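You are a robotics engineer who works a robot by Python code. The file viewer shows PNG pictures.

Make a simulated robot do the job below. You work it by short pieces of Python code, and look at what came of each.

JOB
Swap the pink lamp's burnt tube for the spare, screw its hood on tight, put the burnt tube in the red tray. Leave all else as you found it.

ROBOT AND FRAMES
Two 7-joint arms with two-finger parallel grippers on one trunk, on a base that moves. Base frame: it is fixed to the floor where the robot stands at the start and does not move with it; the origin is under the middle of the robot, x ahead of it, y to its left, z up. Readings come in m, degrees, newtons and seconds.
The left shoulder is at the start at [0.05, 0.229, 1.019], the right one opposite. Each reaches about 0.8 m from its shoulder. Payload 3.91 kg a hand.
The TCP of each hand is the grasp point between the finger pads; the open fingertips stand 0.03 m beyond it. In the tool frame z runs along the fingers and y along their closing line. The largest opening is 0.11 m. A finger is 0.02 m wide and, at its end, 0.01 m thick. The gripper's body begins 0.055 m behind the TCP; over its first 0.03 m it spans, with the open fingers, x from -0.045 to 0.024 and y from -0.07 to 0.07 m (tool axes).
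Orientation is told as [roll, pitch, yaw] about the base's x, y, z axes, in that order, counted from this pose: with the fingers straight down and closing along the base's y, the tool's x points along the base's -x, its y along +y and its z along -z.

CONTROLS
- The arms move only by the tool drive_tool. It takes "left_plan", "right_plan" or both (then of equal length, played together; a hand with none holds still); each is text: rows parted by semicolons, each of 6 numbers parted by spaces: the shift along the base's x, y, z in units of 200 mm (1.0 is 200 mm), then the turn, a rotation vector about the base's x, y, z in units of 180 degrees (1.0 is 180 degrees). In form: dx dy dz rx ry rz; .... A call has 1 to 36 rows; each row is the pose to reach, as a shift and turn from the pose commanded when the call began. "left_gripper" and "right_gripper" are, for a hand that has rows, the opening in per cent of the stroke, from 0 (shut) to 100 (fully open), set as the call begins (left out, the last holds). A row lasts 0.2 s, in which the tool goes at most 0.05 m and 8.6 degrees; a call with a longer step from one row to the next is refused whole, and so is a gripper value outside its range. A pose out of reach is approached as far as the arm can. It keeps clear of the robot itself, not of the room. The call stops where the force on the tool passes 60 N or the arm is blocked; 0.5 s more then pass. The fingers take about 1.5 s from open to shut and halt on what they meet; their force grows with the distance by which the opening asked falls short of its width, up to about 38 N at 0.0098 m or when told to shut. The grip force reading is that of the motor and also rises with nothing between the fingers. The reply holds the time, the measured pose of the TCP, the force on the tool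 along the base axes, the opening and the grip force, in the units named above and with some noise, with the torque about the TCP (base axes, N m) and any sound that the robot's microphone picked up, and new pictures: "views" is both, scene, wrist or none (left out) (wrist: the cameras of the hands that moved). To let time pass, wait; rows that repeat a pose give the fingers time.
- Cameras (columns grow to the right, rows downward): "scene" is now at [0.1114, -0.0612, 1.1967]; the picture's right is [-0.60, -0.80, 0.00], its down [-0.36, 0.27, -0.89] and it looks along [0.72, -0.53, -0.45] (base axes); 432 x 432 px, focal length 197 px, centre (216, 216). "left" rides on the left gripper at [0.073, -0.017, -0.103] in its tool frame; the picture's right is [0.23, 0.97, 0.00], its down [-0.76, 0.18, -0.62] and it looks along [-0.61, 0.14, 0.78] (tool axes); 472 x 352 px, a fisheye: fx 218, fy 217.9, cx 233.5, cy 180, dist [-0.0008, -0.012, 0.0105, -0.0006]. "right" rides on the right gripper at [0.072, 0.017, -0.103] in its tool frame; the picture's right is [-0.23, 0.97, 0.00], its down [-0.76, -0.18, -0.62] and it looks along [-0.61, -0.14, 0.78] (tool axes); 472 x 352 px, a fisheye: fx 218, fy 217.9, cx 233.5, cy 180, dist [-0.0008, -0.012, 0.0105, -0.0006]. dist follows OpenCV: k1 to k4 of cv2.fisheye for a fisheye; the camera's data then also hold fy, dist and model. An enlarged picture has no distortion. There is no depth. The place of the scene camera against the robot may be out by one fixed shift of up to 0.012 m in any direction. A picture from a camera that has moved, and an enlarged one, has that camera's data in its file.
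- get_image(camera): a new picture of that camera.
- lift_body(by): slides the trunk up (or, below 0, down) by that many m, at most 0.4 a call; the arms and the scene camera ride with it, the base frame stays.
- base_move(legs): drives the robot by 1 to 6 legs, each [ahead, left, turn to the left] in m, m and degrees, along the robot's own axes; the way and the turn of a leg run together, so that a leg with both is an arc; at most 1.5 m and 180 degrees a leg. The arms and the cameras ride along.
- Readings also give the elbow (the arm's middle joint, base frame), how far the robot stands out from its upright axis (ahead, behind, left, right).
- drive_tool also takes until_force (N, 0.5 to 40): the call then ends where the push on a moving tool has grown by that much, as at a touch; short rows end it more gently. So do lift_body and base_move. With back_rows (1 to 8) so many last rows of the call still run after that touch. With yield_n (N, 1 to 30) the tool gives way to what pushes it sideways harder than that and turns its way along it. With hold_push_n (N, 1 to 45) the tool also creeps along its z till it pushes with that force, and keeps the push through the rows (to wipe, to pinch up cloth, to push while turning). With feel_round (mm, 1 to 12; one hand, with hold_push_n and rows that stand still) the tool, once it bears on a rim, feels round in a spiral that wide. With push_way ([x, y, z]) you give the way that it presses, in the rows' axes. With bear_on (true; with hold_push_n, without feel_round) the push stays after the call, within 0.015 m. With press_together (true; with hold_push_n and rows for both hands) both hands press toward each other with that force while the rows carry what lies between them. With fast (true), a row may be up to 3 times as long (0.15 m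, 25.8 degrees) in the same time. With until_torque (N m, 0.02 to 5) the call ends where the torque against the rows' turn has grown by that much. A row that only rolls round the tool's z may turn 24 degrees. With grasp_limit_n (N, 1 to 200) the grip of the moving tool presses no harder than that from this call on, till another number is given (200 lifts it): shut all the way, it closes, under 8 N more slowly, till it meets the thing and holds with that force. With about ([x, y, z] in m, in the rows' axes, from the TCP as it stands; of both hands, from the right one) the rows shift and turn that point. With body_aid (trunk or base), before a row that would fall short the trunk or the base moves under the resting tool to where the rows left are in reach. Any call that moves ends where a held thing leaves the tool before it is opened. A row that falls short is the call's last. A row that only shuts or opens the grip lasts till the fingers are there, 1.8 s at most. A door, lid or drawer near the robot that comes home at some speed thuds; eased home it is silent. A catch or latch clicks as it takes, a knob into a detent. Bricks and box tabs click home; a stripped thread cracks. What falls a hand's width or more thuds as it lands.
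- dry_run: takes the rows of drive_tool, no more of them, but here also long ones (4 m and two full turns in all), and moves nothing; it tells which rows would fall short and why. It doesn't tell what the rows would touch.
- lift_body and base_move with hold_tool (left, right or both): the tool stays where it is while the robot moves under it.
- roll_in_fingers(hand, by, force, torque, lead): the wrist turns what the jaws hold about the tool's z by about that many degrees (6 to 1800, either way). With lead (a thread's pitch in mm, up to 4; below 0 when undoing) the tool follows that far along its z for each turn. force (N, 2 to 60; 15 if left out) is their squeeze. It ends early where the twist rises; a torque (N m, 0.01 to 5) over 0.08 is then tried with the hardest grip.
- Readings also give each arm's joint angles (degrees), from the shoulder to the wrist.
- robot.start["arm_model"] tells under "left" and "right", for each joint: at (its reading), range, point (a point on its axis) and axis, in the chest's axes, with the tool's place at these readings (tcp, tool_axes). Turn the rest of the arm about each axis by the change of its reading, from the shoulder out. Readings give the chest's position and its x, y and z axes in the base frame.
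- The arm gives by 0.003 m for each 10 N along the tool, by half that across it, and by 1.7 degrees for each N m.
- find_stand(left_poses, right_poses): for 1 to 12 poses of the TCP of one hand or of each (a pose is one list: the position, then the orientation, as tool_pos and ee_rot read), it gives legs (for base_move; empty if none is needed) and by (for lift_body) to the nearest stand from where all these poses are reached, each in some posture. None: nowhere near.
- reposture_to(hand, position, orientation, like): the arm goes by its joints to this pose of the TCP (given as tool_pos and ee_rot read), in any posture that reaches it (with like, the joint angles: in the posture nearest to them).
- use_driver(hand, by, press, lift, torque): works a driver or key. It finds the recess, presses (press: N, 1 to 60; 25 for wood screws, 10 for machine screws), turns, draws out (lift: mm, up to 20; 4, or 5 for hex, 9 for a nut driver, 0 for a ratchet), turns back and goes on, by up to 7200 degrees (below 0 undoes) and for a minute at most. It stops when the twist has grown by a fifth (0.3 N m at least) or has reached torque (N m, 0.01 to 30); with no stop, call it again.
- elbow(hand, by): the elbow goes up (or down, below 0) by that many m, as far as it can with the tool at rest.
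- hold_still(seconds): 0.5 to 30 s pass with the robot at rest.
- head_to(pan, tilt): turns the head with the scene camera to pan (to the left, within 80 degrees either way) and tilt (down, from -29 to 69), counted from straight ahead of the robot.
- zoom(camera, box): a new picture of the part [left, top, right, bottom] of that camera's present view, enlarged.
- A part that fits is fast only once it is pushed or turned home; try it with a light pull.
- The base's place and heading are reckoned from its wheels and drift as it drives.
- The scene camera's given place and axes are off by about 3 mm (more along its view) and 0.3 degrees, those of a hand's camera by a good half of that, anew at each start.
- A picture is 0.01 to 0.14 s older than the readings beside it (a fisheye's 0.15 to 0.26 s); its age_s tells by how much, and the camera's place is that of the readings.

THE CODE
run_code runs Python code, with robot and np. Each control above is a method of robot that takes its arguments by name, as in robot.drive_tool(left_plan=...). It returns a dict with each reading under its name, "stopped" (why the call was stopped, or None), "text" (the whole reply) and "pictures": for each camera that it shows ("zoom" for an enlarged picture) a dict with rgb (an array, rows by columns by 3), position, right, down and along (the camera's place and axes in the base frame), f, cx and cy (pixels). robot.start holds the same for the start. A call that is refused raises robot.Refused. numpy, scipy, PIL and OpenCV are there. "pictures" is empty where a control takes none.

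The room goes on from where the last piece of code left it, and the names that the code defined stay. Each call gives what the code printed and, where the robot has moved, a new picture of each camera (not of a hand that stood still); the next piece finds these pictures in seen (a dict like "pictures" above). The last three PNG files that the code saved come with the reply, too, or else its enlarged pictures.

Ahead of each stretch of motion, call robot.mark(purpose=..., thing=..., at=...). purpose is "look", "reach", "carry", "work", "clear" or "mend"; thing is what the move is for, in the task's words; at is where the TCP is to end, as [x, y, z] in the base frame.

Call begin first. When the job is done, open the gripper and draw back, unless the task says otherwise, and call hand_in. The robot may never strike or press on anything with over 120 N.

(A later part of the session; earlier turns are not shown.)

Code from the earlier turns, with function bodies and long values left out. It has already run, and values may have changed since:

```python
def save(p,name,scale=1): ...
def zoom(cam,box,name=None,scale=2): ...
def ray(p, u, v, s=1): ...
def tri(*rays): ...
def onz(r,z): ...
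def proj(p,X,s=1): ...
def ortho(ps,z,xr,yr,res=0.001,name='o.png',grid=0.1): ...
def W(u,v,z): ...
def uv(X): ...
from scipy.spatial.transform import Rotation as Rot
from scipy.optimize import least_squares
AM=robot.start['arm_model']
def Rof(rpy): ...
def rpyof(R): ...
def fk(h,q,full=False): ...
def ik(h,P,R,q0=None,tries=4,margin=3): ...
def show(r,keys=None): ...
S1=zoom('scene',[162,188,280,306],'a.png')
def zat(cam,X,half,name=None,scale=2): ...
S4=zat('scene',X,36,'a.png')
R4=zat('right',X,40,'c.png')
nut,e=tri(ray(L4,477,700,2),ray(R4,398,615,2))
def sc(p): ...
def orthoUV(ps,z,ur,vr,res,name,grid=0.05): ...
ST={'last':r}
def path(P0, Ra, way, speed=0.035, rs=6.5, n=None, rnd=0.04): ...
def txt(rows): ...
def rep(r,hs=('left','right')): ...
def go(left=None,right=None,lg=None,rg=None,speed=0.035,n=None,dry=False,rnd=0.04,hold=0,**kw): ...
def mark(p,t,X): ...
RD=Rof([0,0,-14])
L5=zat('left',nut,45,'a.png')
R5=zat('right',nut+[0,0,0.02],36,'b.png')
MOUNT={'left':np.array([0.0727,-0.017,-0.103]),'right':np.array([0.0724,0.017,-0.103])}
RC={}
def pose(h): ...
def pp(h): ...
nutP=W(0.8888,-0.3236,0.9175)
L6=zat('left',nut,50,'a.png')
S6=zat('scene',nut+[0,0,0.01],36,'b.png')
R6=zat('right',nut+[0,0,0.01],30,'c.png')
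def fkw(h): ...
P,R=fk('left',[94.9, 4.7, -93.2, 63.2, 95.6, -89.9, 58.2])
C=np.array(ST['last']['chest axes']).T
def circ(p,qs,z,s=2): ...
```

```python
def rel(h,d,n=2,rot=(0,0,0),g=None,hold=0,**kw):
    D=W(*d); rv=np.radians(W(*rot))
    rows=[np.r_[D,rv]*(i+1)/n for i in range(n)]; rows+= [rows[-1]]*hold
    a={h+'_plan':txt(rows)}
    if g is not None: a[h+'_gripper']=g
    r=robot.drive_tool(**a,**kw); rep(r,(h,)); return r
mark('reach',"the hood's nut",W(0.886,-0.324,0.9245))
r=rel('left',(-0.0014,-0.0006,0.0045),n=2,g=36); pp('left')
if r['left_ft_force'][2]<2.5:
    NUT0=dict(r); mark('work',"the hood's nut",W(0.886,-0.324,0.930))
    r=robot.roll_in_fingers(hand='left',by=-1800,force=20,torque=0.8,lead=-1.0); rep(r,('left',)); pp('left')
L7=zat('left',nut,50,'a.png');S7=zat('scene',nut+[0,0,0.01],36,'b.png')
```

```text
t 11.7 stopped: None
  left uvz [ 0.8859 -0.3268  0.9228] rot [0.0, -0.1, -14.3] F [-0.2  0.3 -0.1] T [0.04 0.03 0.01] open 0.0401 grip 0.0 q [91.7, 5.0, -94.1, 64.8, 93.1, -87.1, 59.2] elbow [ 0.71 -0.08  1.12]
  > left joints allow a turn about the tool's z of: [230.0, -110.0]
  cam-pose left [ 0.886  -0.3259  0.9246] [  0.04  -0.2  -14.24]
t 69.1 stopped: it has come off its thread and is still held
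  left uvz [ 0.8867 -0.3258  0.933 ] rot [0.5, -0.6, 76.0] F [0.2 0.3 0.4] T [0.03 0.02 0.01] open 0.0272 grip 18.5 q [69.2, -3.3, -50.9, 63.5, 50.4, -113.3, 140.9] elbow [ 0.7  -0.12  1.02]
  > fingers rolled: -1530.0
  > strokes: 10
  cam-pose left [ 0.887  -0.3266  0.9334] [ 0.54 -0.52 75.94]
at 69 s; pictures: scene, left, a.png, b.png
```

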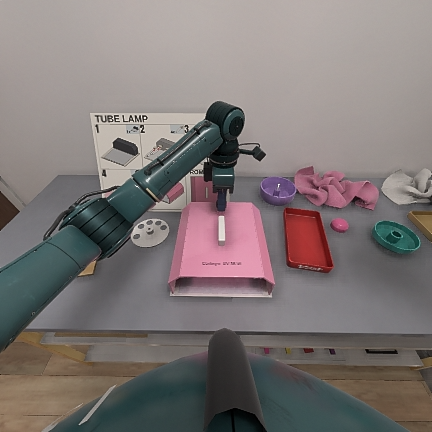

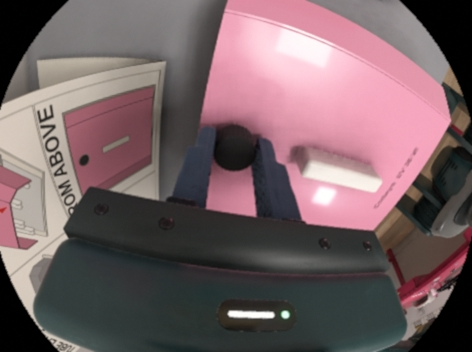

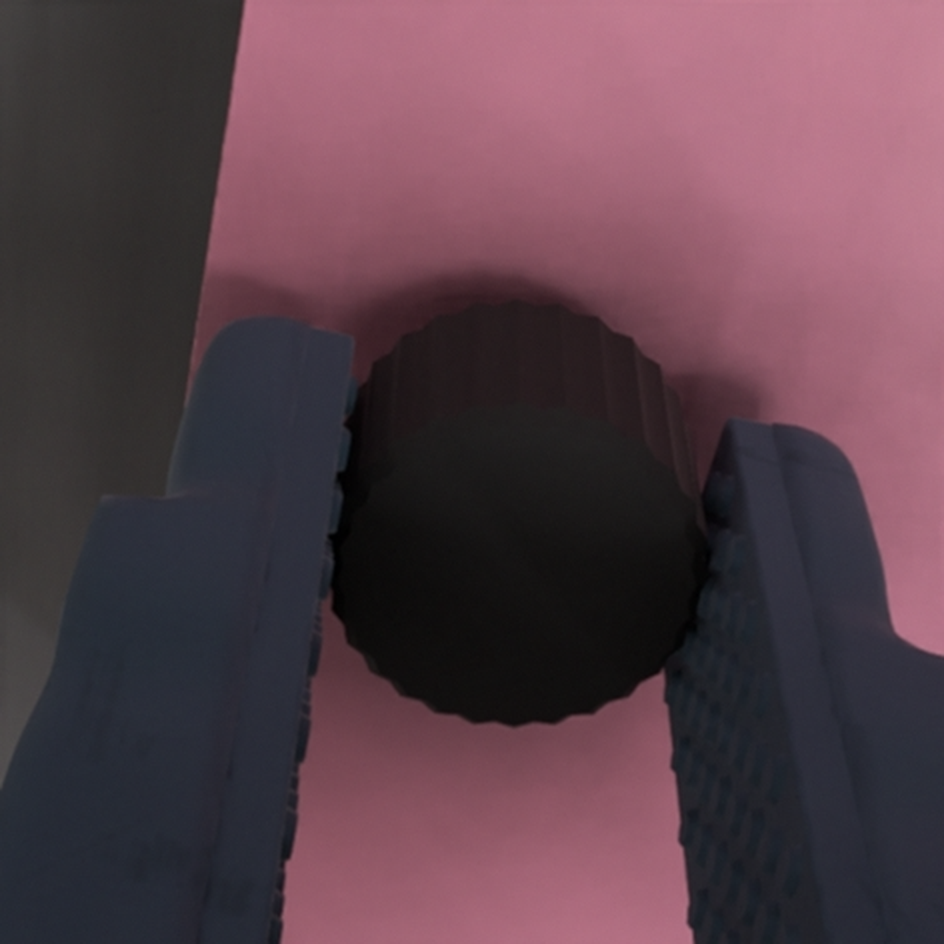

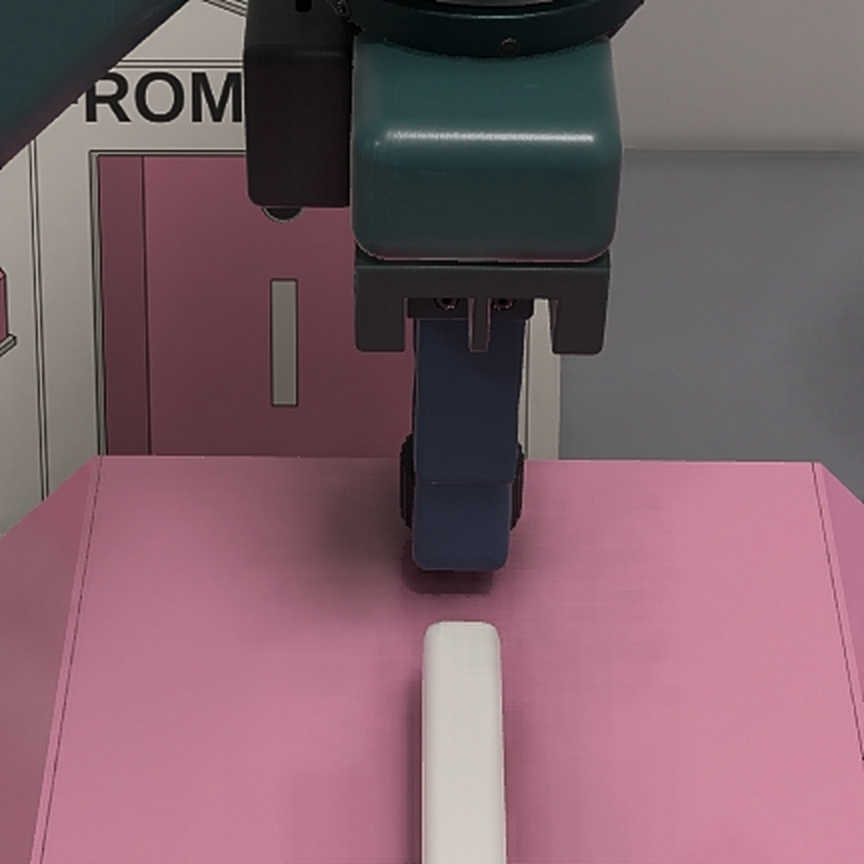

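```python
NUTOFF=dict(ST['last'])
park=W(0.74,-0.09,0.828)
mark('carry',"the hood's nut",park)
P,R=pose('left')
r=rel('left',(0,0,0.02),n=3)
if abs(r['left_ft_force'][2])<3:
    P,R=pose('left')
    r=go(left=[(P+W(0,0.02,0.025),R),(W(0.76,-0.10,0.97),Rof([0,0,10])),(park+[0,0,0.015],RD)],right=[(W(0.76,-0.45,1.06),RD),(W(0.795,-0.3245,1.01),RD),(W(0.795,-0.3245,0.965),RD)],rg=40)
    pp('left');pp('right')
    R8=zat('right',W(0.82,-0.323,0.9),90,'a.png'); S8=zat('scene',W(0.83,-0.323,0.91),40,'b.png'); L8=zat('left',park-[0,0,0.03],50,'c.png')
```

```text
t 70.0 stopped: None
  left uvz [ 0.8856 -0.325   0.9531] rot [0.5, -0.6, 76.0] F [ 1.  -0.  -0.1] T [-0.01 -0.01  0.  ] open 0.0272 grip 36.6 q [74.0, -1.6, -55.6, 63.5, 58.1, -112.4, 143.6] elbow [ 0.71 -0.11  1.04]
  > left joints allow a turn about the tool's z of: [320.0, -30.0]
t 72.8 stopped: None
  left uvz [ 0.7712 -0.1157  0.9694] rot [0.2, 0.1, 16.1] F [-0.1 -0.  -0.5] T [-0.01 -0.   -0.04] open 0.0272 grip 36.4 q [83.0, 49.1, -73.2, 113.2, 90.4, -102.4, 93.2] elbow [0.62 0.14 1.1 ]
  right uvz [ 0.7706 -0.4181  1.0473] rot [-0.1, 0.1, -13.8] F [ 0.4 -0.2  0. ] T [-0.02  0.   -0.03] open 0.0443 grip 0.0 q [-66.6, 146.9, 83.8, 105.4, 110.7, -91.6, 71.5] elbow [ 0.66 -0.7   1.22]
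  > right hand out of reach, approached as far as the arm can: row 11 (row 11: joint 1, 2 at its end (1 is at the shoulder); short by 0.008 m and 0.0 degrees)
  > left joints allow a turn about the tool's z of: [260.0, -80.0]
  > right joints allow a turn about the tool's z of: [100.0, -240.0]
  cam-pose left [ 0.7715 -0.1164  0.971 ] [ 0.15  0.03 15.91]
  cam-pose right [ 0.7683 -0.4195  1.0466] [ -0.11   0.08 -13.82]
at 73 s; pictures: scene, right, left, a.png, b.png, c.png
```

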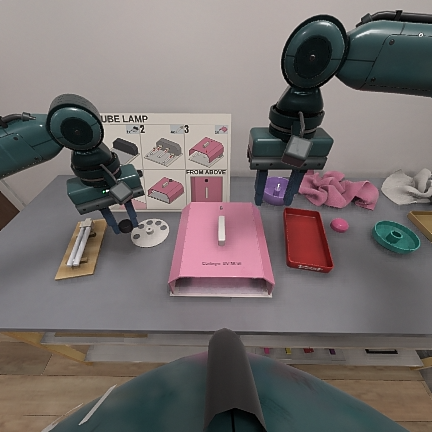

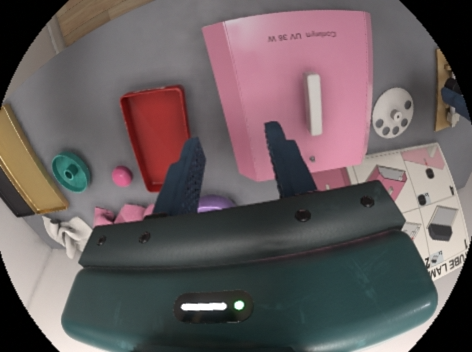

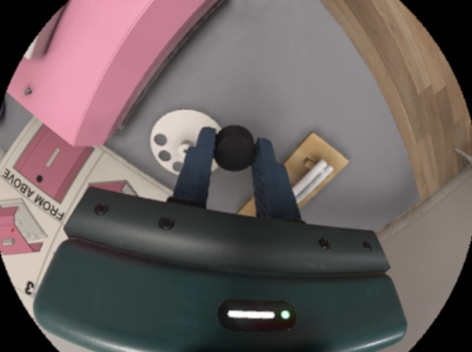

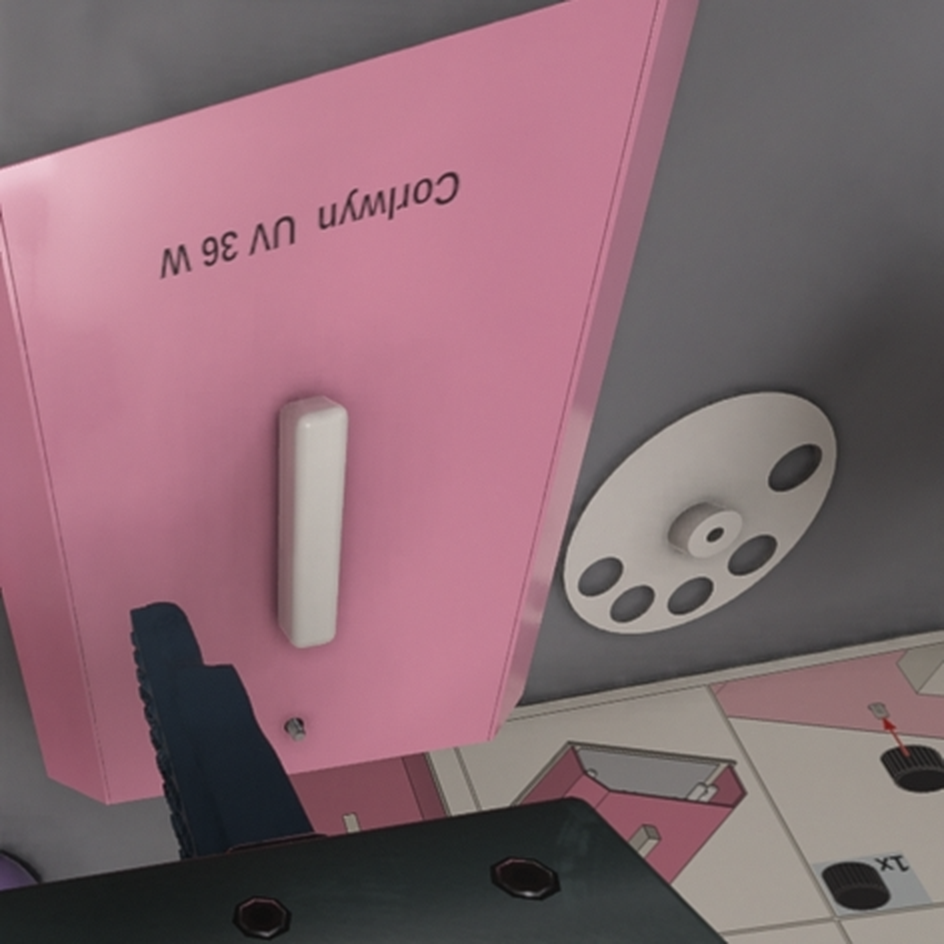

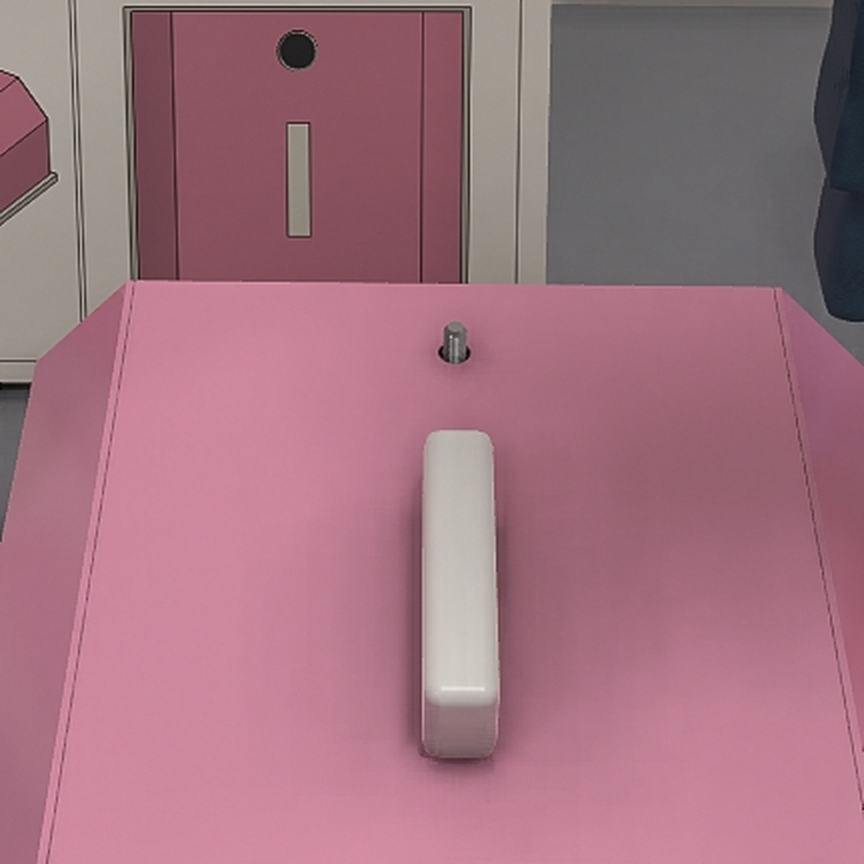

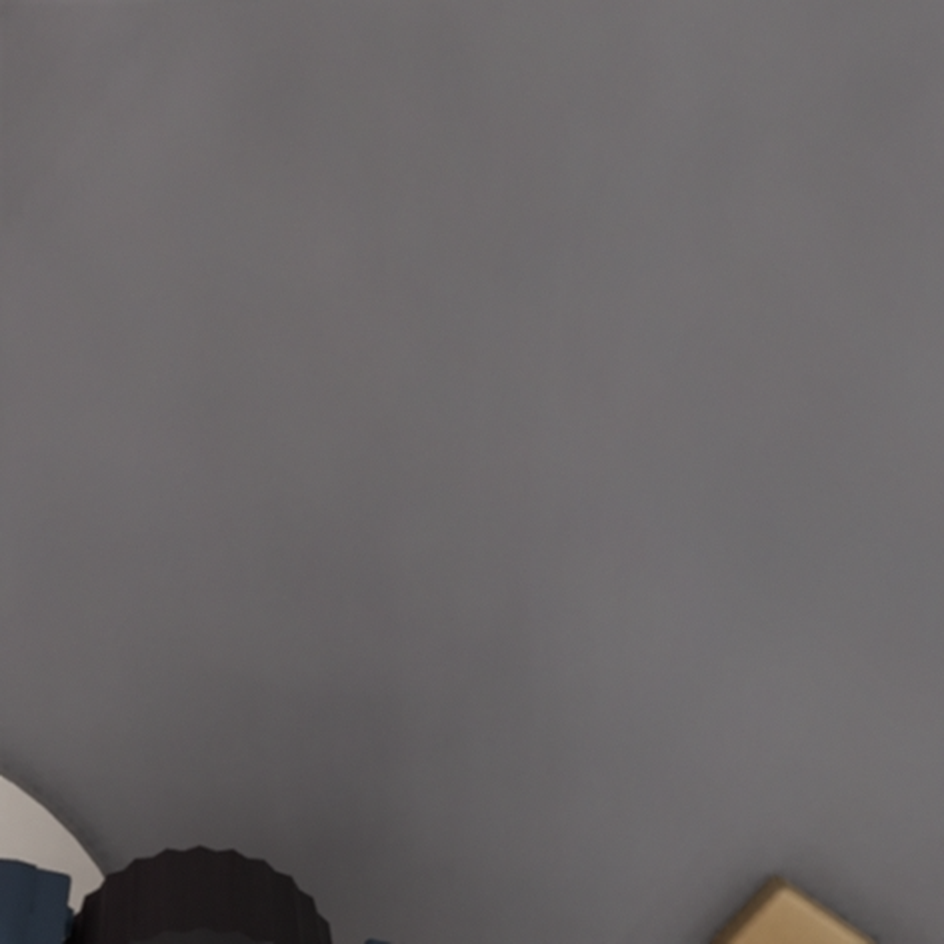

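```python
L9=zat('left',W(0.82,0.08,0.82),50,'a.png'); S9=zat('scene',W(0.82,0.08,0.82),36,'b.png'); Ls=zat('left',W(0.888,-0.323,0.89),30,'c.png')
def toChest(P,R):
    r=ST['last']; C=np.array(r['chest axes']).T; return C.T@(P-r['chest position']),C.T@R
def toW(P):
    r=ST['last']; C=np.array(r['chest axes']).T; return C@P+r['chest position']
q0=np.array(ST['last']['right_joint angles'])
for tgt in (W(0.795,-0.3245,1.02),):
  for seed in ([95,25,-90,90,95,-95,70],[70,30,-60,90,70,-110,70],[115,30,-100,100,110,-90,70],[90,25,90,90,-90,-95,70]):
    e,q=ik('right',*toChest(tgt,RD),q0=seed,tries=1); print(round(e,1),q.round(0))
    if e<1:
        for t in np.linspace(0,1,7):
            P,R,pts_=fk('right',q0+(q-q0)*t,True); print('    ',uv(toW(P)).round(2),R[:,2].round(2),uv(toW(pts_[3])).round(2))
go(right=[(W(0.795,-0.3245,1.01),RD),(W(0.795,-0.3245,0.926),RD)],dry=True)
```

```text
0.0 [100.  16. -86.  91. 100. -97.  76.]
     [ 0.77 -0.42  1.05] [-0. -0. -1.] [ 0.66 -0.7   1.22]
     [ 0.8  -0.63  1.1 ] [ 0.12 -0.11 -0.99] [ 0.54 -0.79  1.26]
     [ 0.75 -0.77  1.08] [ 0.15  0.06 -0.99] [ 0.44 -0.85  1.19]
     [ 0.75 -0.75  0.99] [ 0.14  0.39 -0.91] [ 0.44 -0.85  1.08]
     [ 0.81 -0.61  0.95] [-0.01  0.59 -0.81] [ 0.54 -0.81  1.01]
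     [ 0.82 -0.43  0.99] [-0.17  0.46 -0.87] [ 0.65 -0.72  1.05]
     [ 0.8  -0.32  1.02] [ 0. -0. -1.] [ 0.71 -0.61  1.17]
0.0 [  85.   12.  -67.   91.   85. -112.   77.]
     [ 0.77 -0.42  1.05] [-0. -0. -1.] [ 0.66 -0.7   1.22]
     [ 0.8  -0.63  1.1 ] [ 0.12 -0.14 -0.98] [ 0.54 -0.79  1.25]
     [ 0.75 -0.78  1.08] [ 0.11 -0.01 -0.99] [ 0.44 -0.85  1.18]
     [ 0.74 -0.78  0.98] [ 0.08  0.28 -0.96] [ 0.44 -0.85  1.07]
     [ 0.79 -0.65  0.93] [-0.05  0.49 -0.87] [ 0.52 -0.8   0.99]
     [ 0.82 -0.47  0.96] [-0.17  0.39 -0.9 ] [ 0.64 -0.71  1.  ]
     [ 0.8  -0.32  1.02] [ 0. -0. -1.] [ 0.71 -0.59  1.1 ]
0.0 [111.  15. -99.  91. 110. -87.  74.]
     [ 0.77 -0.42  1.05] [-0. -0. -1.] [ 0.66 -0.7   1.22]
     [ 0.8  -0.63  1.1 ] [ 0.13 -0.08 -0.99] [ 0.53 -0.79  1.26]
     [ 0.76 -0.76  1.07] [ 0.18  0.13 -0.97] [ 0.44 -0.85  1.19]
     [ 0.77 -0.73  0.99] [ 0.18  0.48 -0.86] [ 0.45 -0.85  1.08]
     [ 0.82 -0.57  0.97] [-0.01  0.67 -0.74] [ 0.55 -0.8   1.02]
     [ 0.81 -0.4   1.01] [-0.18  0.5  -0.85] [ 0.66 -0.72  1.08]
     [ 0.8  -0.32  1.02] [ 0. -0. -1.] [ 0.69 -0.61  1.22]
403.9 [167.  59. 144. 141. -45.  -0. 169.]
right hand would fall short: row 1, 2, 3, 4, 5, 6, 7, 8 (row 1: joint 1, 2 at its end (1 is at the shoulder); short by 0.012 m and 0.0 degrees; another posture of the arm reaches the last pose; with body_aid the robot looks for a place from which the rows are in reach)
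at 73 s; pictures: scene, a.png, b.png, c.png
```

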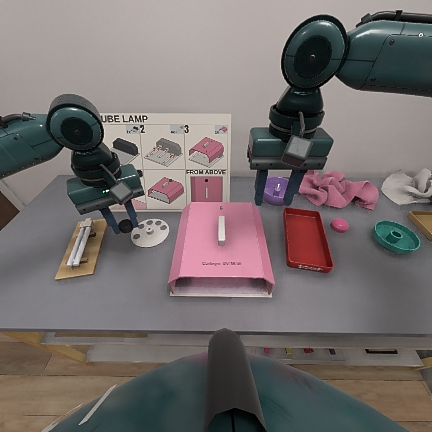

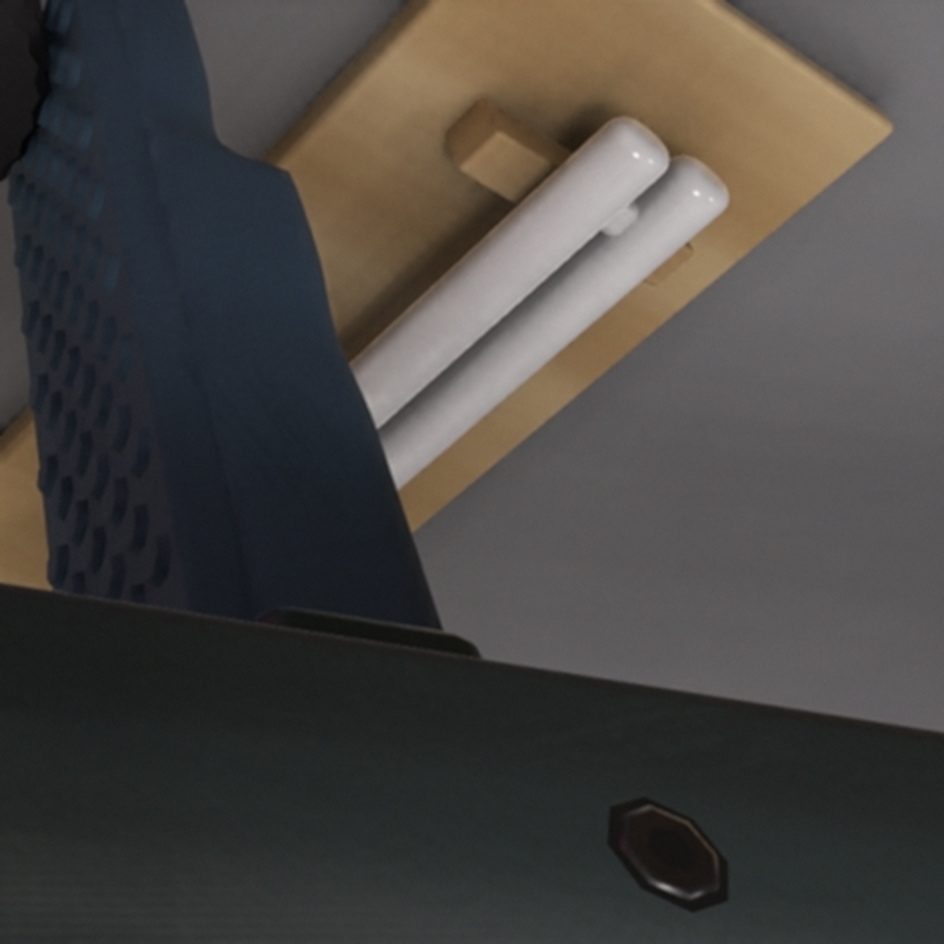

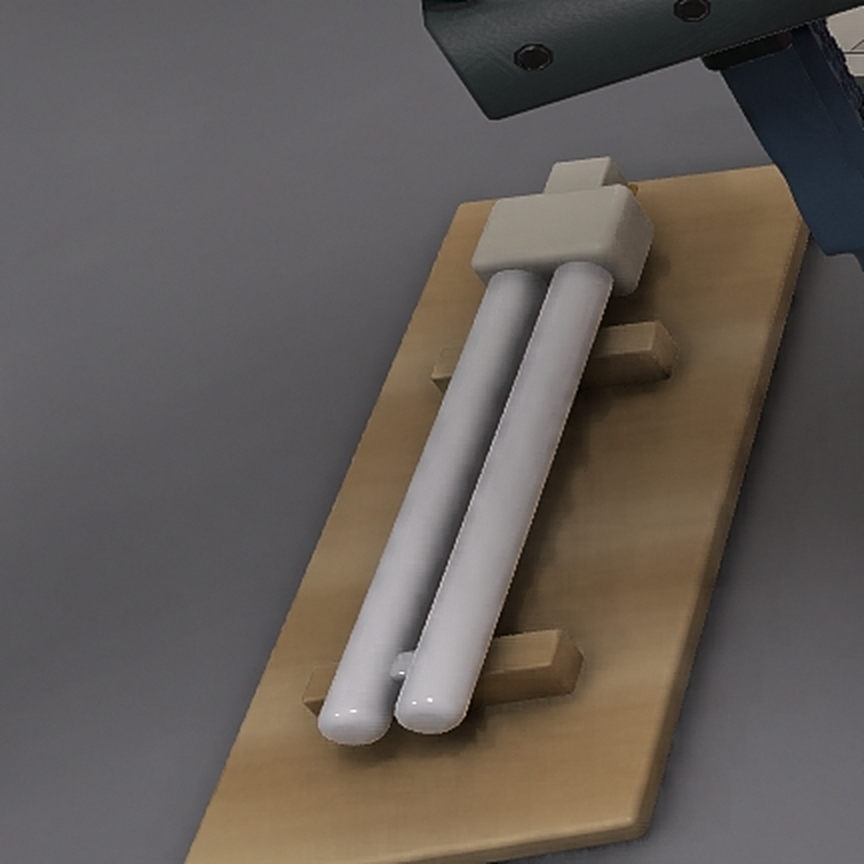

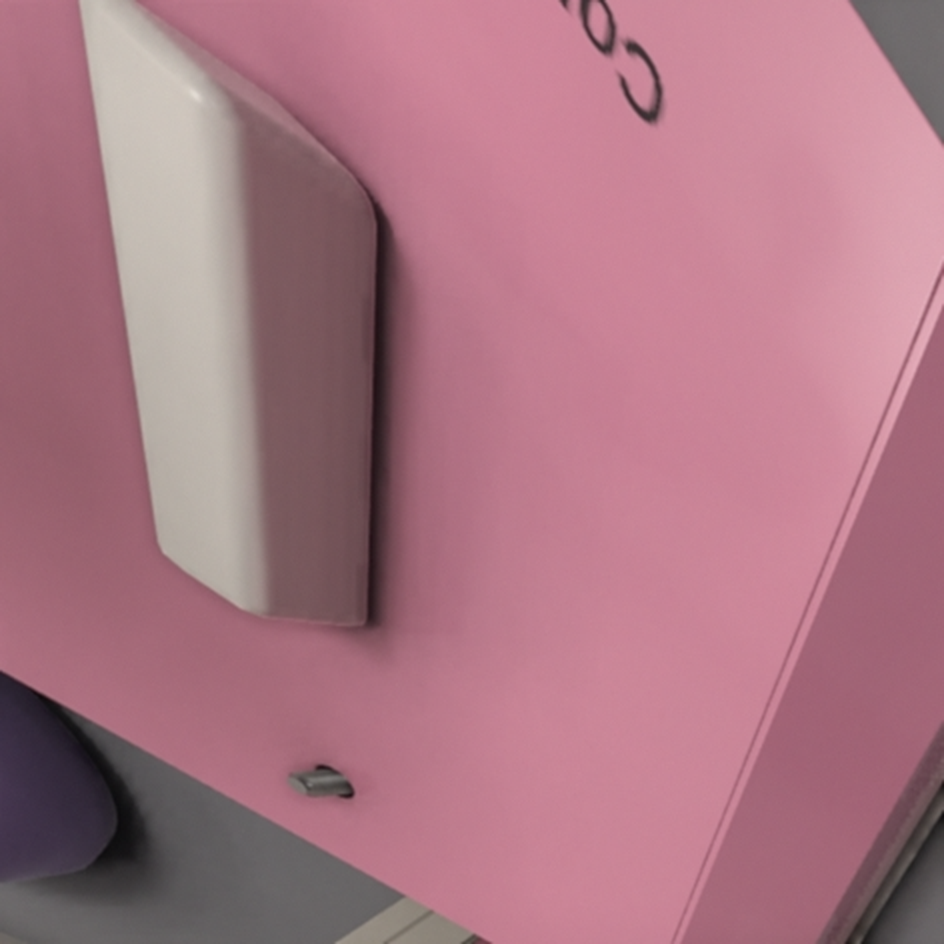

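```python
mark('carry',"the hood's nut",park)
r=go(left=[(park+[0,0,0.05],Rof([0,0,-10])),(park+[0,0,0.012],RD)])
r=rel('left',(0,0,-0.02),n=8,until_force=2.5); pp('left')
L8=zat('left',park-[0,0,0.03],50,'c.png'); S10=zat('scene',park-[0,0,0.03],30,'b.png')
```

```text
t 74.7 stopped: None
  left uvz [ 0.7398 -0.0925  0.8383] rot [-0.1, -0.1, -14.0] F [-0.5 -0.4 -0.9] T [ 0.03  0.02 -0.03] open 0.0272 grip 36.2 q [67.5, 56.6, -80.8, 118.8, 74.6, -87.3, 61.2] elbow [0.58 0.16 1.04]
  > left joints allow a turn about the tool's z of: [230.0, -110.0]
t 76.2 stopped: stopped in row 5 (left hand): the force on the tool changed by as much as was asked; the commanded pose now lies on the row's line, as far along as the tool got
  left uvz [ 0.7384 -0.0922  0.8329] rot [-0.1, -0.1, -13.9] F [ 0.2  0.  -0.3] T [-0.02  0.03 -0.01] open 0.0272 grip 36.7 q [66.7, 56.2, -81.1, 118.3, 73.7, -86.6, 61.3] elbow [0.58 0.16 1.05]
  > left joints allow a turn about the tool's z of: [230.0, -110.0]
  > stopped in row 5 (left hand): the force on the tool changed by as much as was asked; the commanded pose now lies on the row's line, as far along as the tool got
  cam-pose left [ 0.7402 -0.0922  0.8331] [  0.    -0.01 -13.94]
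at 76 s; pictures: scene, left, c.png, b.png
```

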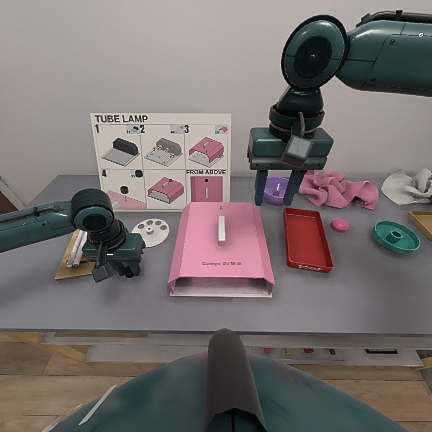

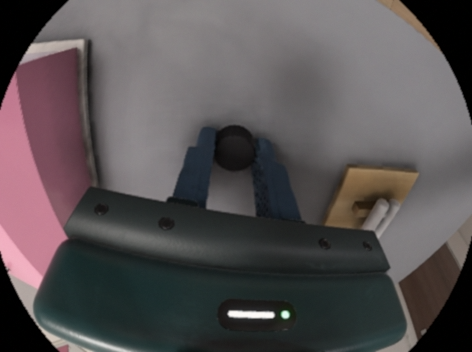

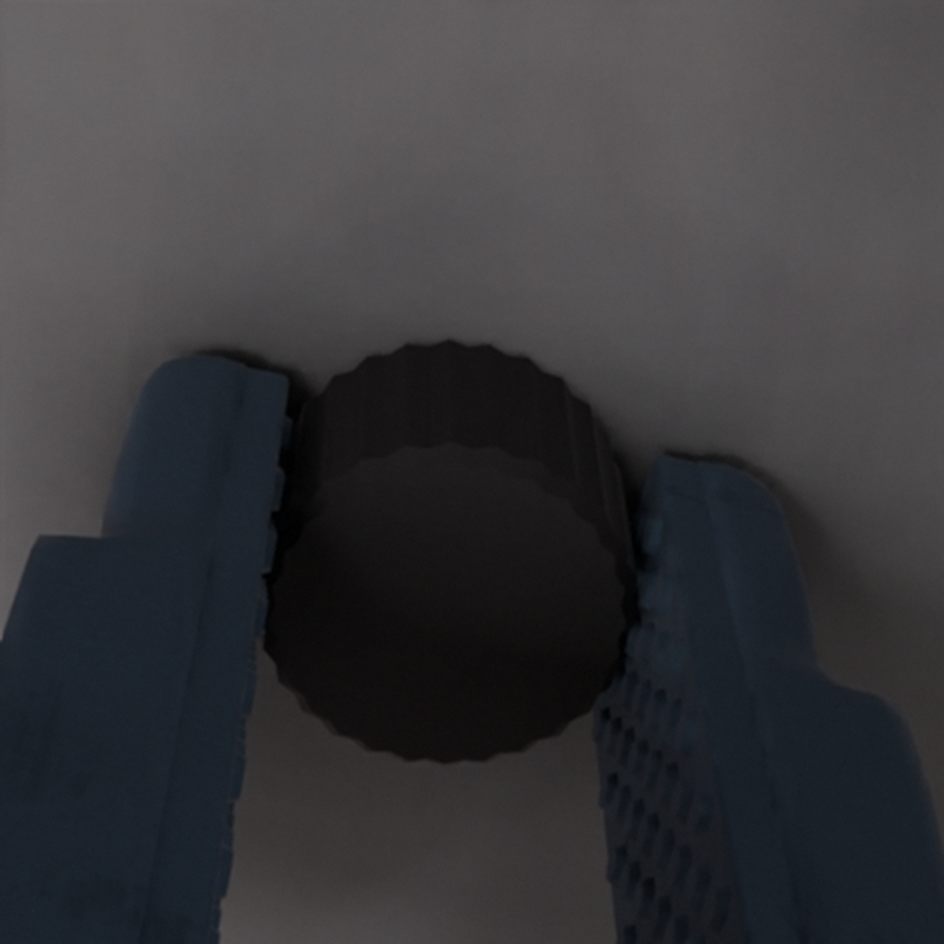

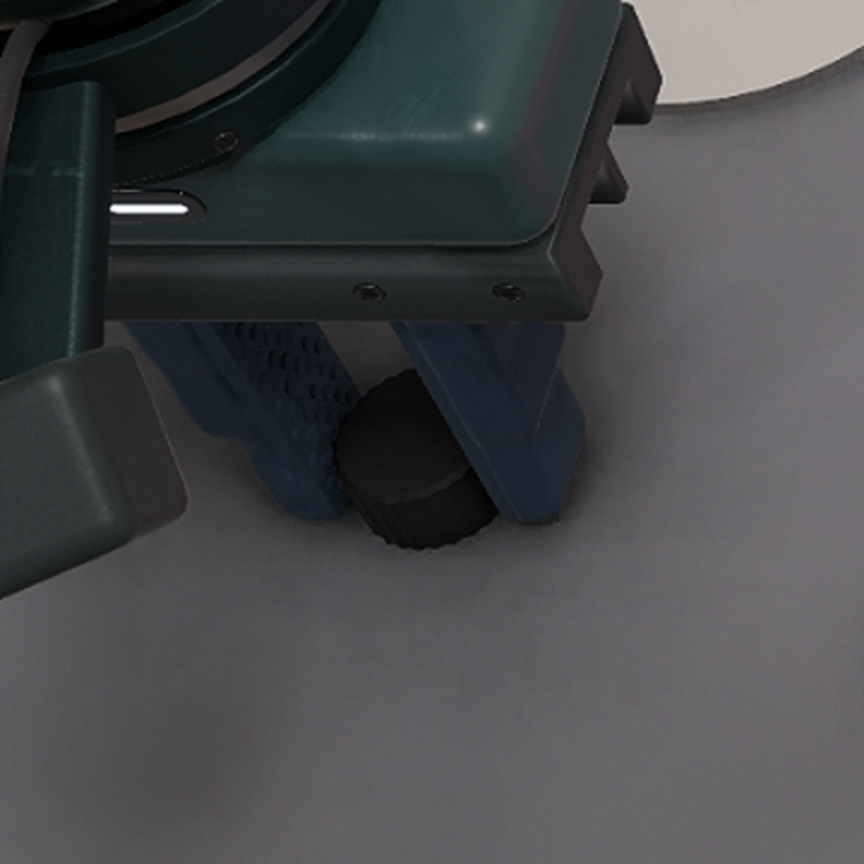

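```python
PARK=pose('left')[0]
wait=W(0.80,-0.03,0.95)
mark('clear',"the hood's nut",wait)
r=rel('left',(0,0,0),n=1,g=50)
r=go(left=[(PARK+[0,0,0.05],RD),(wait,RD)])
tgt=W(0.795,-0.3245,1.03)
e,q=ik('right',*toChest(tgt,RD),q0=[105,20,-92,92,105,-92,75],tries=1); print(q)
mark('reach',"the hood",tgt)
try:
    r=robot.reposture_to(hand='right',position=[float(x) for x in tgt],orientation=[0,0,-14],like=[float(x) for x in q]); rep(r,('right',))
except robot.Refused as ex: print('refused',ex)
```

```text
t 77.2 stopped: None
  left uvz [ 0.7384 -0.0921  0.8329] rot [-0.1, -0.1, -13.9] F [-0.2 -0.3  0.2] T [ 0.03  0.02 -0.02] open 0.0548 grip 0.1 q [66.7, 56.3, -81.1, 118.3, 73.7, -86.6, 61.3] elbow [0.58 0.16 1.05]
  > left_mean force: [-0.01, -0.05, 0.16]
  > right_mean force: [0.02, 0.19, 0.04]
  > left joints allow a turn about the tool's z of: [230.0, -110.0]
t 79.1 stopped: None
  left uvz [ 0.7989 -0.028   0.9501] rot [-0.1, -0.1, -14.0] F [ 0.   0.2 -1.1] T [-0.01 -0.   -0.02] open 0.0548 grip 0.0 q [78.7, 58.9, -71.6, 106.1, 86.9, -99.9, 45.9] elbow [0.58 0.17 1.09]
  > left joints allow a turn about the tool's z of: [210.0, -120.0]
[105.9906  15.7439 -91.4447  90.373  105.4091 -92.7924  75.0815]
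refused it found no way there; nothing moved
at 79 s; pictures: scene, left
```

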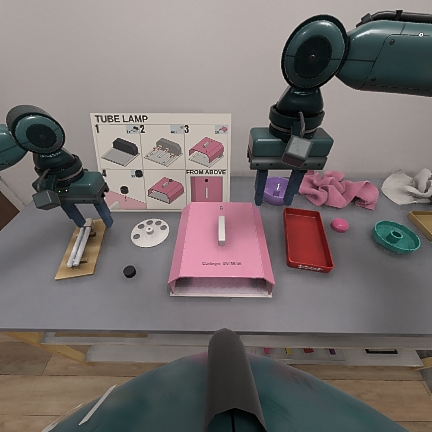

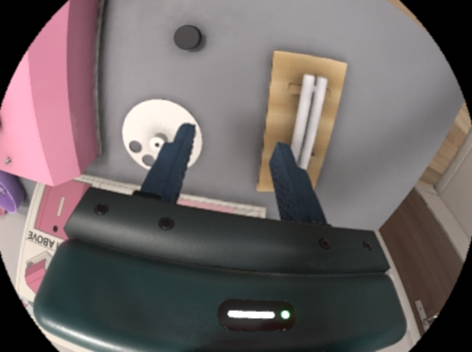

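```python
q0=np.array(ST['last']['right_joint angles']); P0=fk('right',q0)[0]
res=[]
for u in (0.72,0.78):
  for v in (-0.50,-0.56,-0.62,-0.68):
    for z in (1.02,1.06):
      for seed in ([100,45,-90,105,100,-95,90],[120,45,-100,105,115,-85,90]):
        e,q=ik('right',*toChest(W(u,v,z),RD),q0=seed,tries=1)
        if e>1: continue
        Ps=np.array([fk('right',q0+(q-q0)*t)[0] for t in np.linspace(0,1,15)]); d=Ps[-1]-P0
        t=np.clip((Ps-P0)@d/(d@d),0,1); dev=np.linalg.norm(Ps-P0-t[:,None]*d,axis=1).max(); sink=min(P0[2],Ps[-1,2])-Ps[:,2].min()
        res.append((u,v,z,q,dev,sink)); print(u,v,z,q.round(0),round(dev,3),round(sink,3))
```

```text
0.72 -0.5 1.02 [103.  52. -85. 122. 104. -98.  72.] 0.243 0.016
0.72 -0.5 1.02 [ 118.   51. -103.  122.  109.  -89.   69.] 0.24 0.012
0.72 -0.5 1.06 [ 106.   51.  -82.  119.  109. -102.   72.] 0.237 0.015
0.72 -0.5 1.06 [121.  50. -99. 119. 114. -94.  68.] 0.236 0.011
0.72 -0.56 1.02 [ 103.   63.  -86.  123.  104. -100.   62.] 0.196 0.013
0.72 -0.56 1.02 [ 119.   62. -104.  123.  107.  -93.   60.] 0.199 0.014
0.72 -0.56 1.06 [ 106.   61.  -82.  120.  108. -105.   62.] 0.19 0.01
0.72 -0.56 1.06 [ 124.   61. -103.  120.  113.  -97.   59.] 0.191 0.012
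0.72 -0.62 1.02 [ 103.   72.  -86.  121.  102. -102.   51.] 0.163 0.009
0.72 -0.62 1.02 [ 119.   72. -104.  121.  105.  -97.   49.] 0.166 0.013
0.72 -0.62 1.06 [ 107.   70.  -83.  118.  106. -107.   51.] 0.154 0.006
0.72 -0.62 1.06 [ 126.   70. -105.  118.  110. -101.   49.] 0.157 0.011
0.72 -0.68 1.02 [ 103.   80.  -86.  117.  100. -104.   39.] 0.14 0.006
0.72 -0.68 1.02 [ 119.   79. -104.  117.  102. -101.   38.] 0.147 0.011
0.72 -0.68 1.06 [ 112.   78.  -88.  114.  104. -109.   39.] 0.128 0.003
0.72 -0.68 1.06 [ 123.   77. -101.  114.  105. -106.   38.] 0.133 0.007
0.78 -0.5 1.02 [102.  47. -87. 109. 101. -98.  63.] 0.273 0.03
0.78 -0.5 1.02 [ 115.   46. -104.  109.  108.  -89.   61.] 0.267 0.028
0.78 -0.5 1.06 [ 105.   45.  -84.  106.  105. -103.   63.] 0.27 0.032
0.78 -0.5 1.06 [ 118.   45. -101.  106.  112.  -94.   60.] 0.265 0.029
0.78 -0.56 1.02 [ 102.   56.  -87.  109.  101. -100.   55.] 0.227 0.026
0.78 -0.56 1.02 [ 116.   55. -105.  109.  106.  -91.   53.] 0.225 0.027
0.78 -0.56 1.06 [ 105.   54.  -84.  107.  104. -104.   55.] 0.225 0.025
0.78 -0.56 1.06 [ 119.   54. -102.  107.  110.  -96.   52.] 0.22 0.028
0.78 -0.62 1.02 [ 102.   64.  -88.  108.   99. -101.   45.] 0.193 0.021
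0.78 -0.62 1.02 [ 117.   63. -106.  108.  104.  -94.   44.] 0.19 0.027
0.78 -0.62 1.06 [ 106.   62.  -86.  105.  103. -106.   45.] 0.188 0.021
0.78 -0.62 1.06 [ 120.   62. -103.  105.  107.  -99.   43.] 0.186 0.026
0.78 -0.68 1.02 [ 103.   70.  -88.  104.   97. -102.   35.] 0.166 0.018
0.78 -0.68 1.02 [ 118.   70. -107.  104.  101.  -97.   34.] 0.167 0.024
0.78 -0.68 1.06 [ 108.   69.  -88.  101.  100. -107.   35.] 0.159 0.017
0.78 -0.68 1.06 [ 121.   68. -104.  101.  104. -102.   33.] 0.161 0.025
at 79 s; pictures: none, as the robot has not moved
```

```python
mark('reach',"the hood",W(0.795,-0.3245,0.927))
ok=False
for tgt,like in ((W(0.72,-0.57,1.03),[103,63,-86,123,104,-100,62]),(W(0.72,-0.62,1.03),[103,72,-86,121,102,-102,51])):
    try:
        r=robot.reposture_to(hand='right',position=[float(x) for x in tgt],orientation=[0,0,-14],like=like); rep(r,('right',)); ok=True; break
    except robot.Refused as ex: print('refused',ex)
if ok and r['right_joint angles'][1]<90:
    r=go(right=[(W(0.795,-0.3245,1.0),RD),(W(0.795,-0.3245,0.96),RD)]); pp('right')
    R8=zat('right',W(0.80,-0.323,0.9),75,'a.png'); S8=zat('scene',W(0.81,-0.323,0.91),40,'b.png'); L8=zat('left',W(0.81,-0.323,0.91),35,'c.png')
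```

```text
t 84.9 stopped: None
  right uvz [ 0.7191 -0.5705  1.0306] rot [-0.1, 0.0, -14.0] F [-0.3 -0.2 -0.1] T [-0.03  0.    0.04] open 0.0443 grip 0.0 q [99.8, 63.9, -80.4, 122.4, 103.7, -103.1, 60.6] elbow [ 0.56 -0.82  1.15]
t 87.6 stopped: None
  right uvz [ 0.7959 -0.3264  0.9609] rot [0.0, 0.1, -14.1] F [ 0.2  1.  -0.7] T [-0.    0.02 -0.03] open 0.0443 grip 0.1 q [94.5, 16.8, -89.5, 93.5, 94.5, -91.6, 77.1] elbow [ 0.71 -0.61  1.14]
  > right joints allow a turn about the tool's z of: [90.0, -250.0]
  cam-pose right [ 0.7941 -0.3275  0.9597] [  0.02   0.18 -14.07]
at 88 s; pictures: scene, right, a.png, b.png, c.png
```

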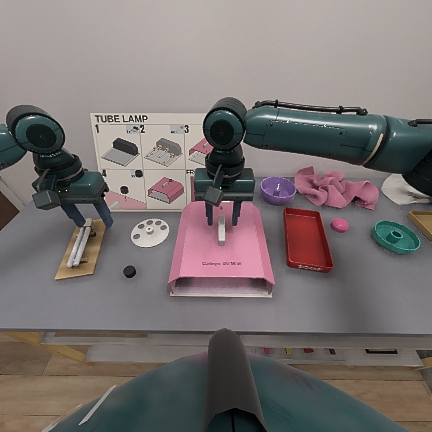

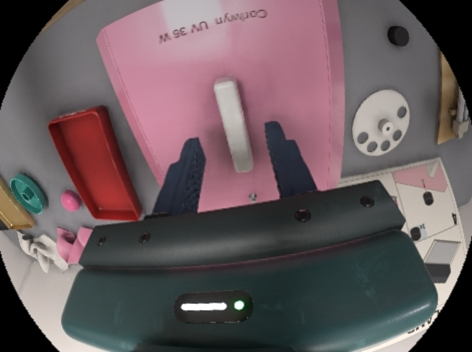

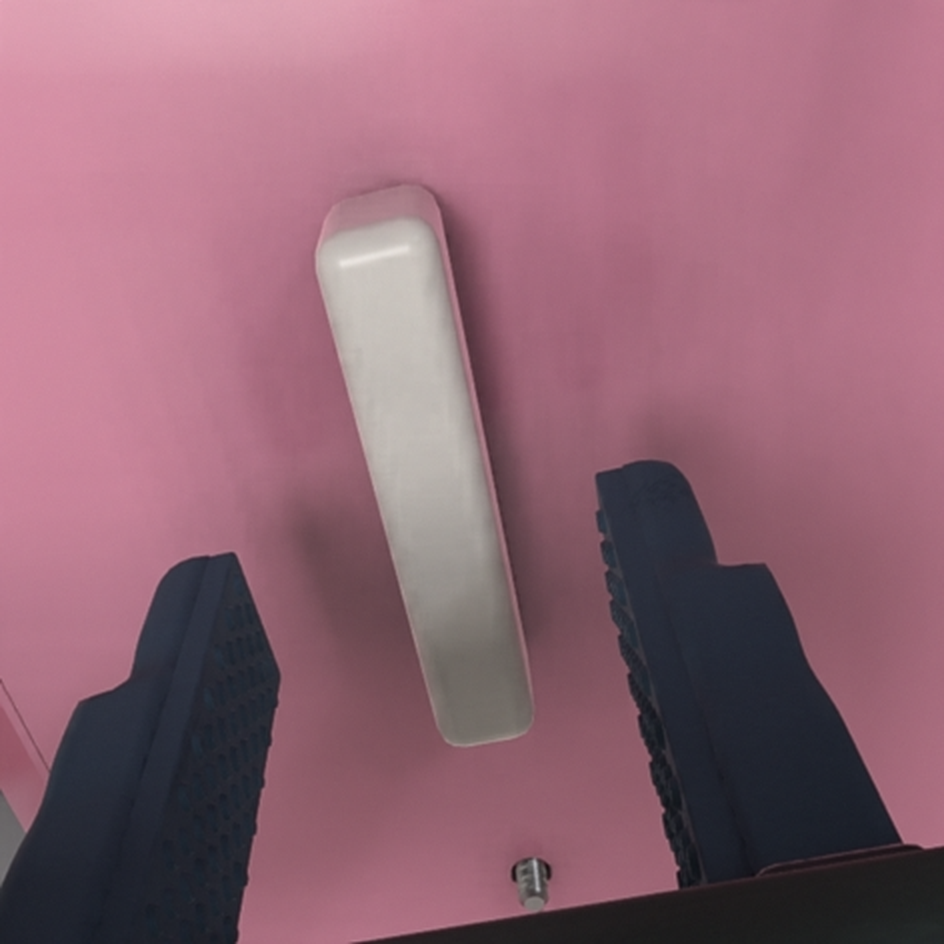

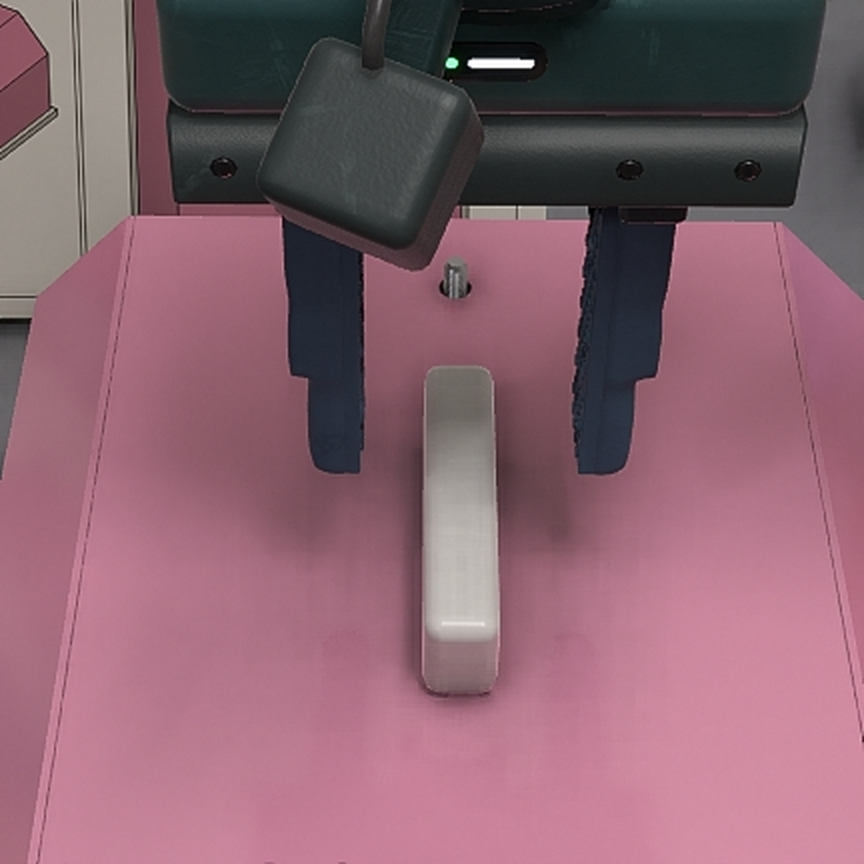

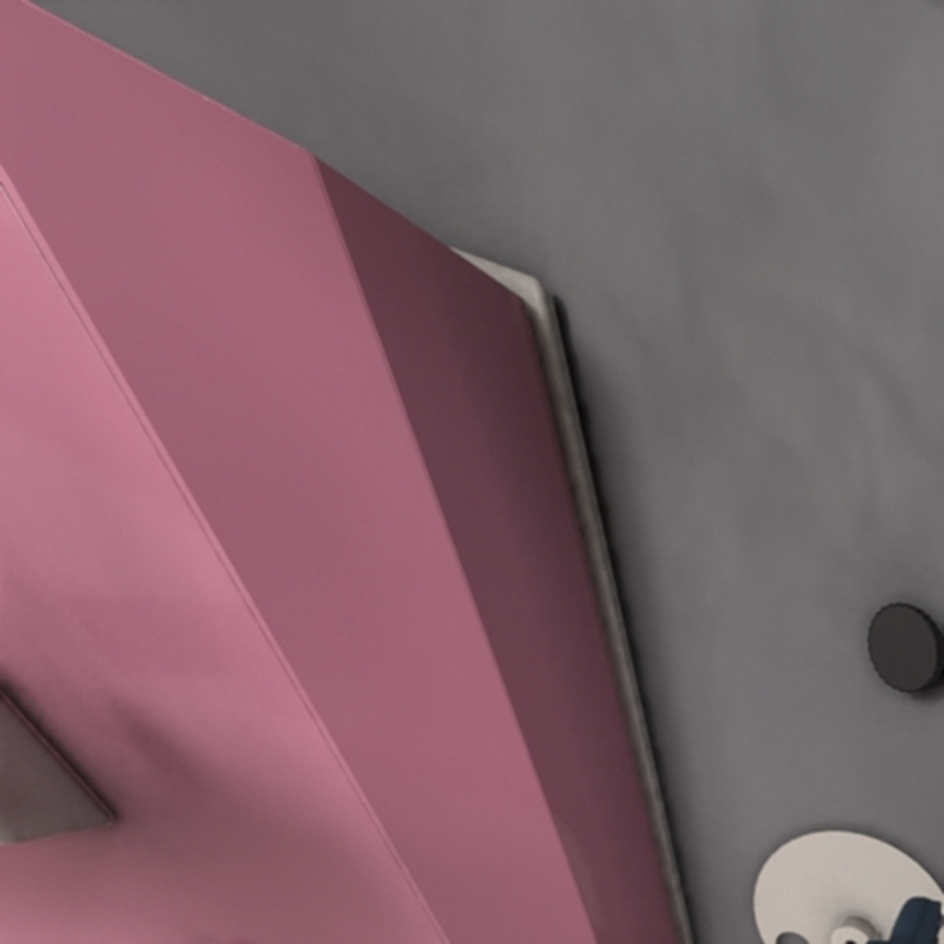

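```python
P,R=pose('right'); zt=P[2]-0.0355
a_=uv(onz(ray(R8,234,553,2),zt)); b_=uv(onz(ray(R8,596,474,2),zt)); c_=uv(onz(ray(R8,281,680,2),zt)); print(a_,b_,c_,(b_+c_)/2,'yaw',np.degrees(np.arctan2(a_[0]-b_[0],b_[1]-a_[1])))
for q in [(317,270),(438,725),(434,240),(533,715),(375,228),(487,743)]: print(q,uv(onz(ray(R8,*q,2),0.908)))
print('hole',uv(onz(ray(R8,531,872,2),0.887)))
S=sc(S8); print(uv(onz(ray(S,360,472,2),zt)),uv(onz(ray(S,579,473,2),zt)),uv(onz(ray(S,460,500,2),0.909)))
Rh=zoom('right',[85,0,355,215],'a.png')
for q in [(135,651),(745,658),(214,107),(651,112)]: print(uv(onz(ray(sc(S1),*q,2),0.885)))
```

```text
[ 0.7851 -0.3514  0.9242] [ 0.7851 -0.3035  0.9242] [ 0.8055 -0.3514  0.9242] [ 0.7953 -0.3274  0.9242] yaw 0.039580107146746535
(317, 270) [ 0.7576 -0.3331  0.908 ]
(438, 725) [ 0.8294 -0.3338  0.908 ]
(434, 240) [ 0.7575 -0.318   0.908 ]
(533, 715) [ 0.8309 -0.3184  0.908 ]
(375, 228) [ 0.7545 -0.3248  0.908 ]
(487, 743) [ 0.8347 -0.3268  0.908 ]
hole [ 0.8842 -0.3266  0.887 ]
[ 0.7873 -0.2998  0.9242] [ 0.7871 -0.347   0.9242] [ 0.7927 -0.3218  0.909 ]
[ 0.6802 -0.2343  0.885 ]
[ 0.6786 -0.4083  0.885 ]
[ 0.9162 -0.2351  0.885 ]
[ 0.9138 -0.4101  0.885 ]
at 88 s; pictures: a.png
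```

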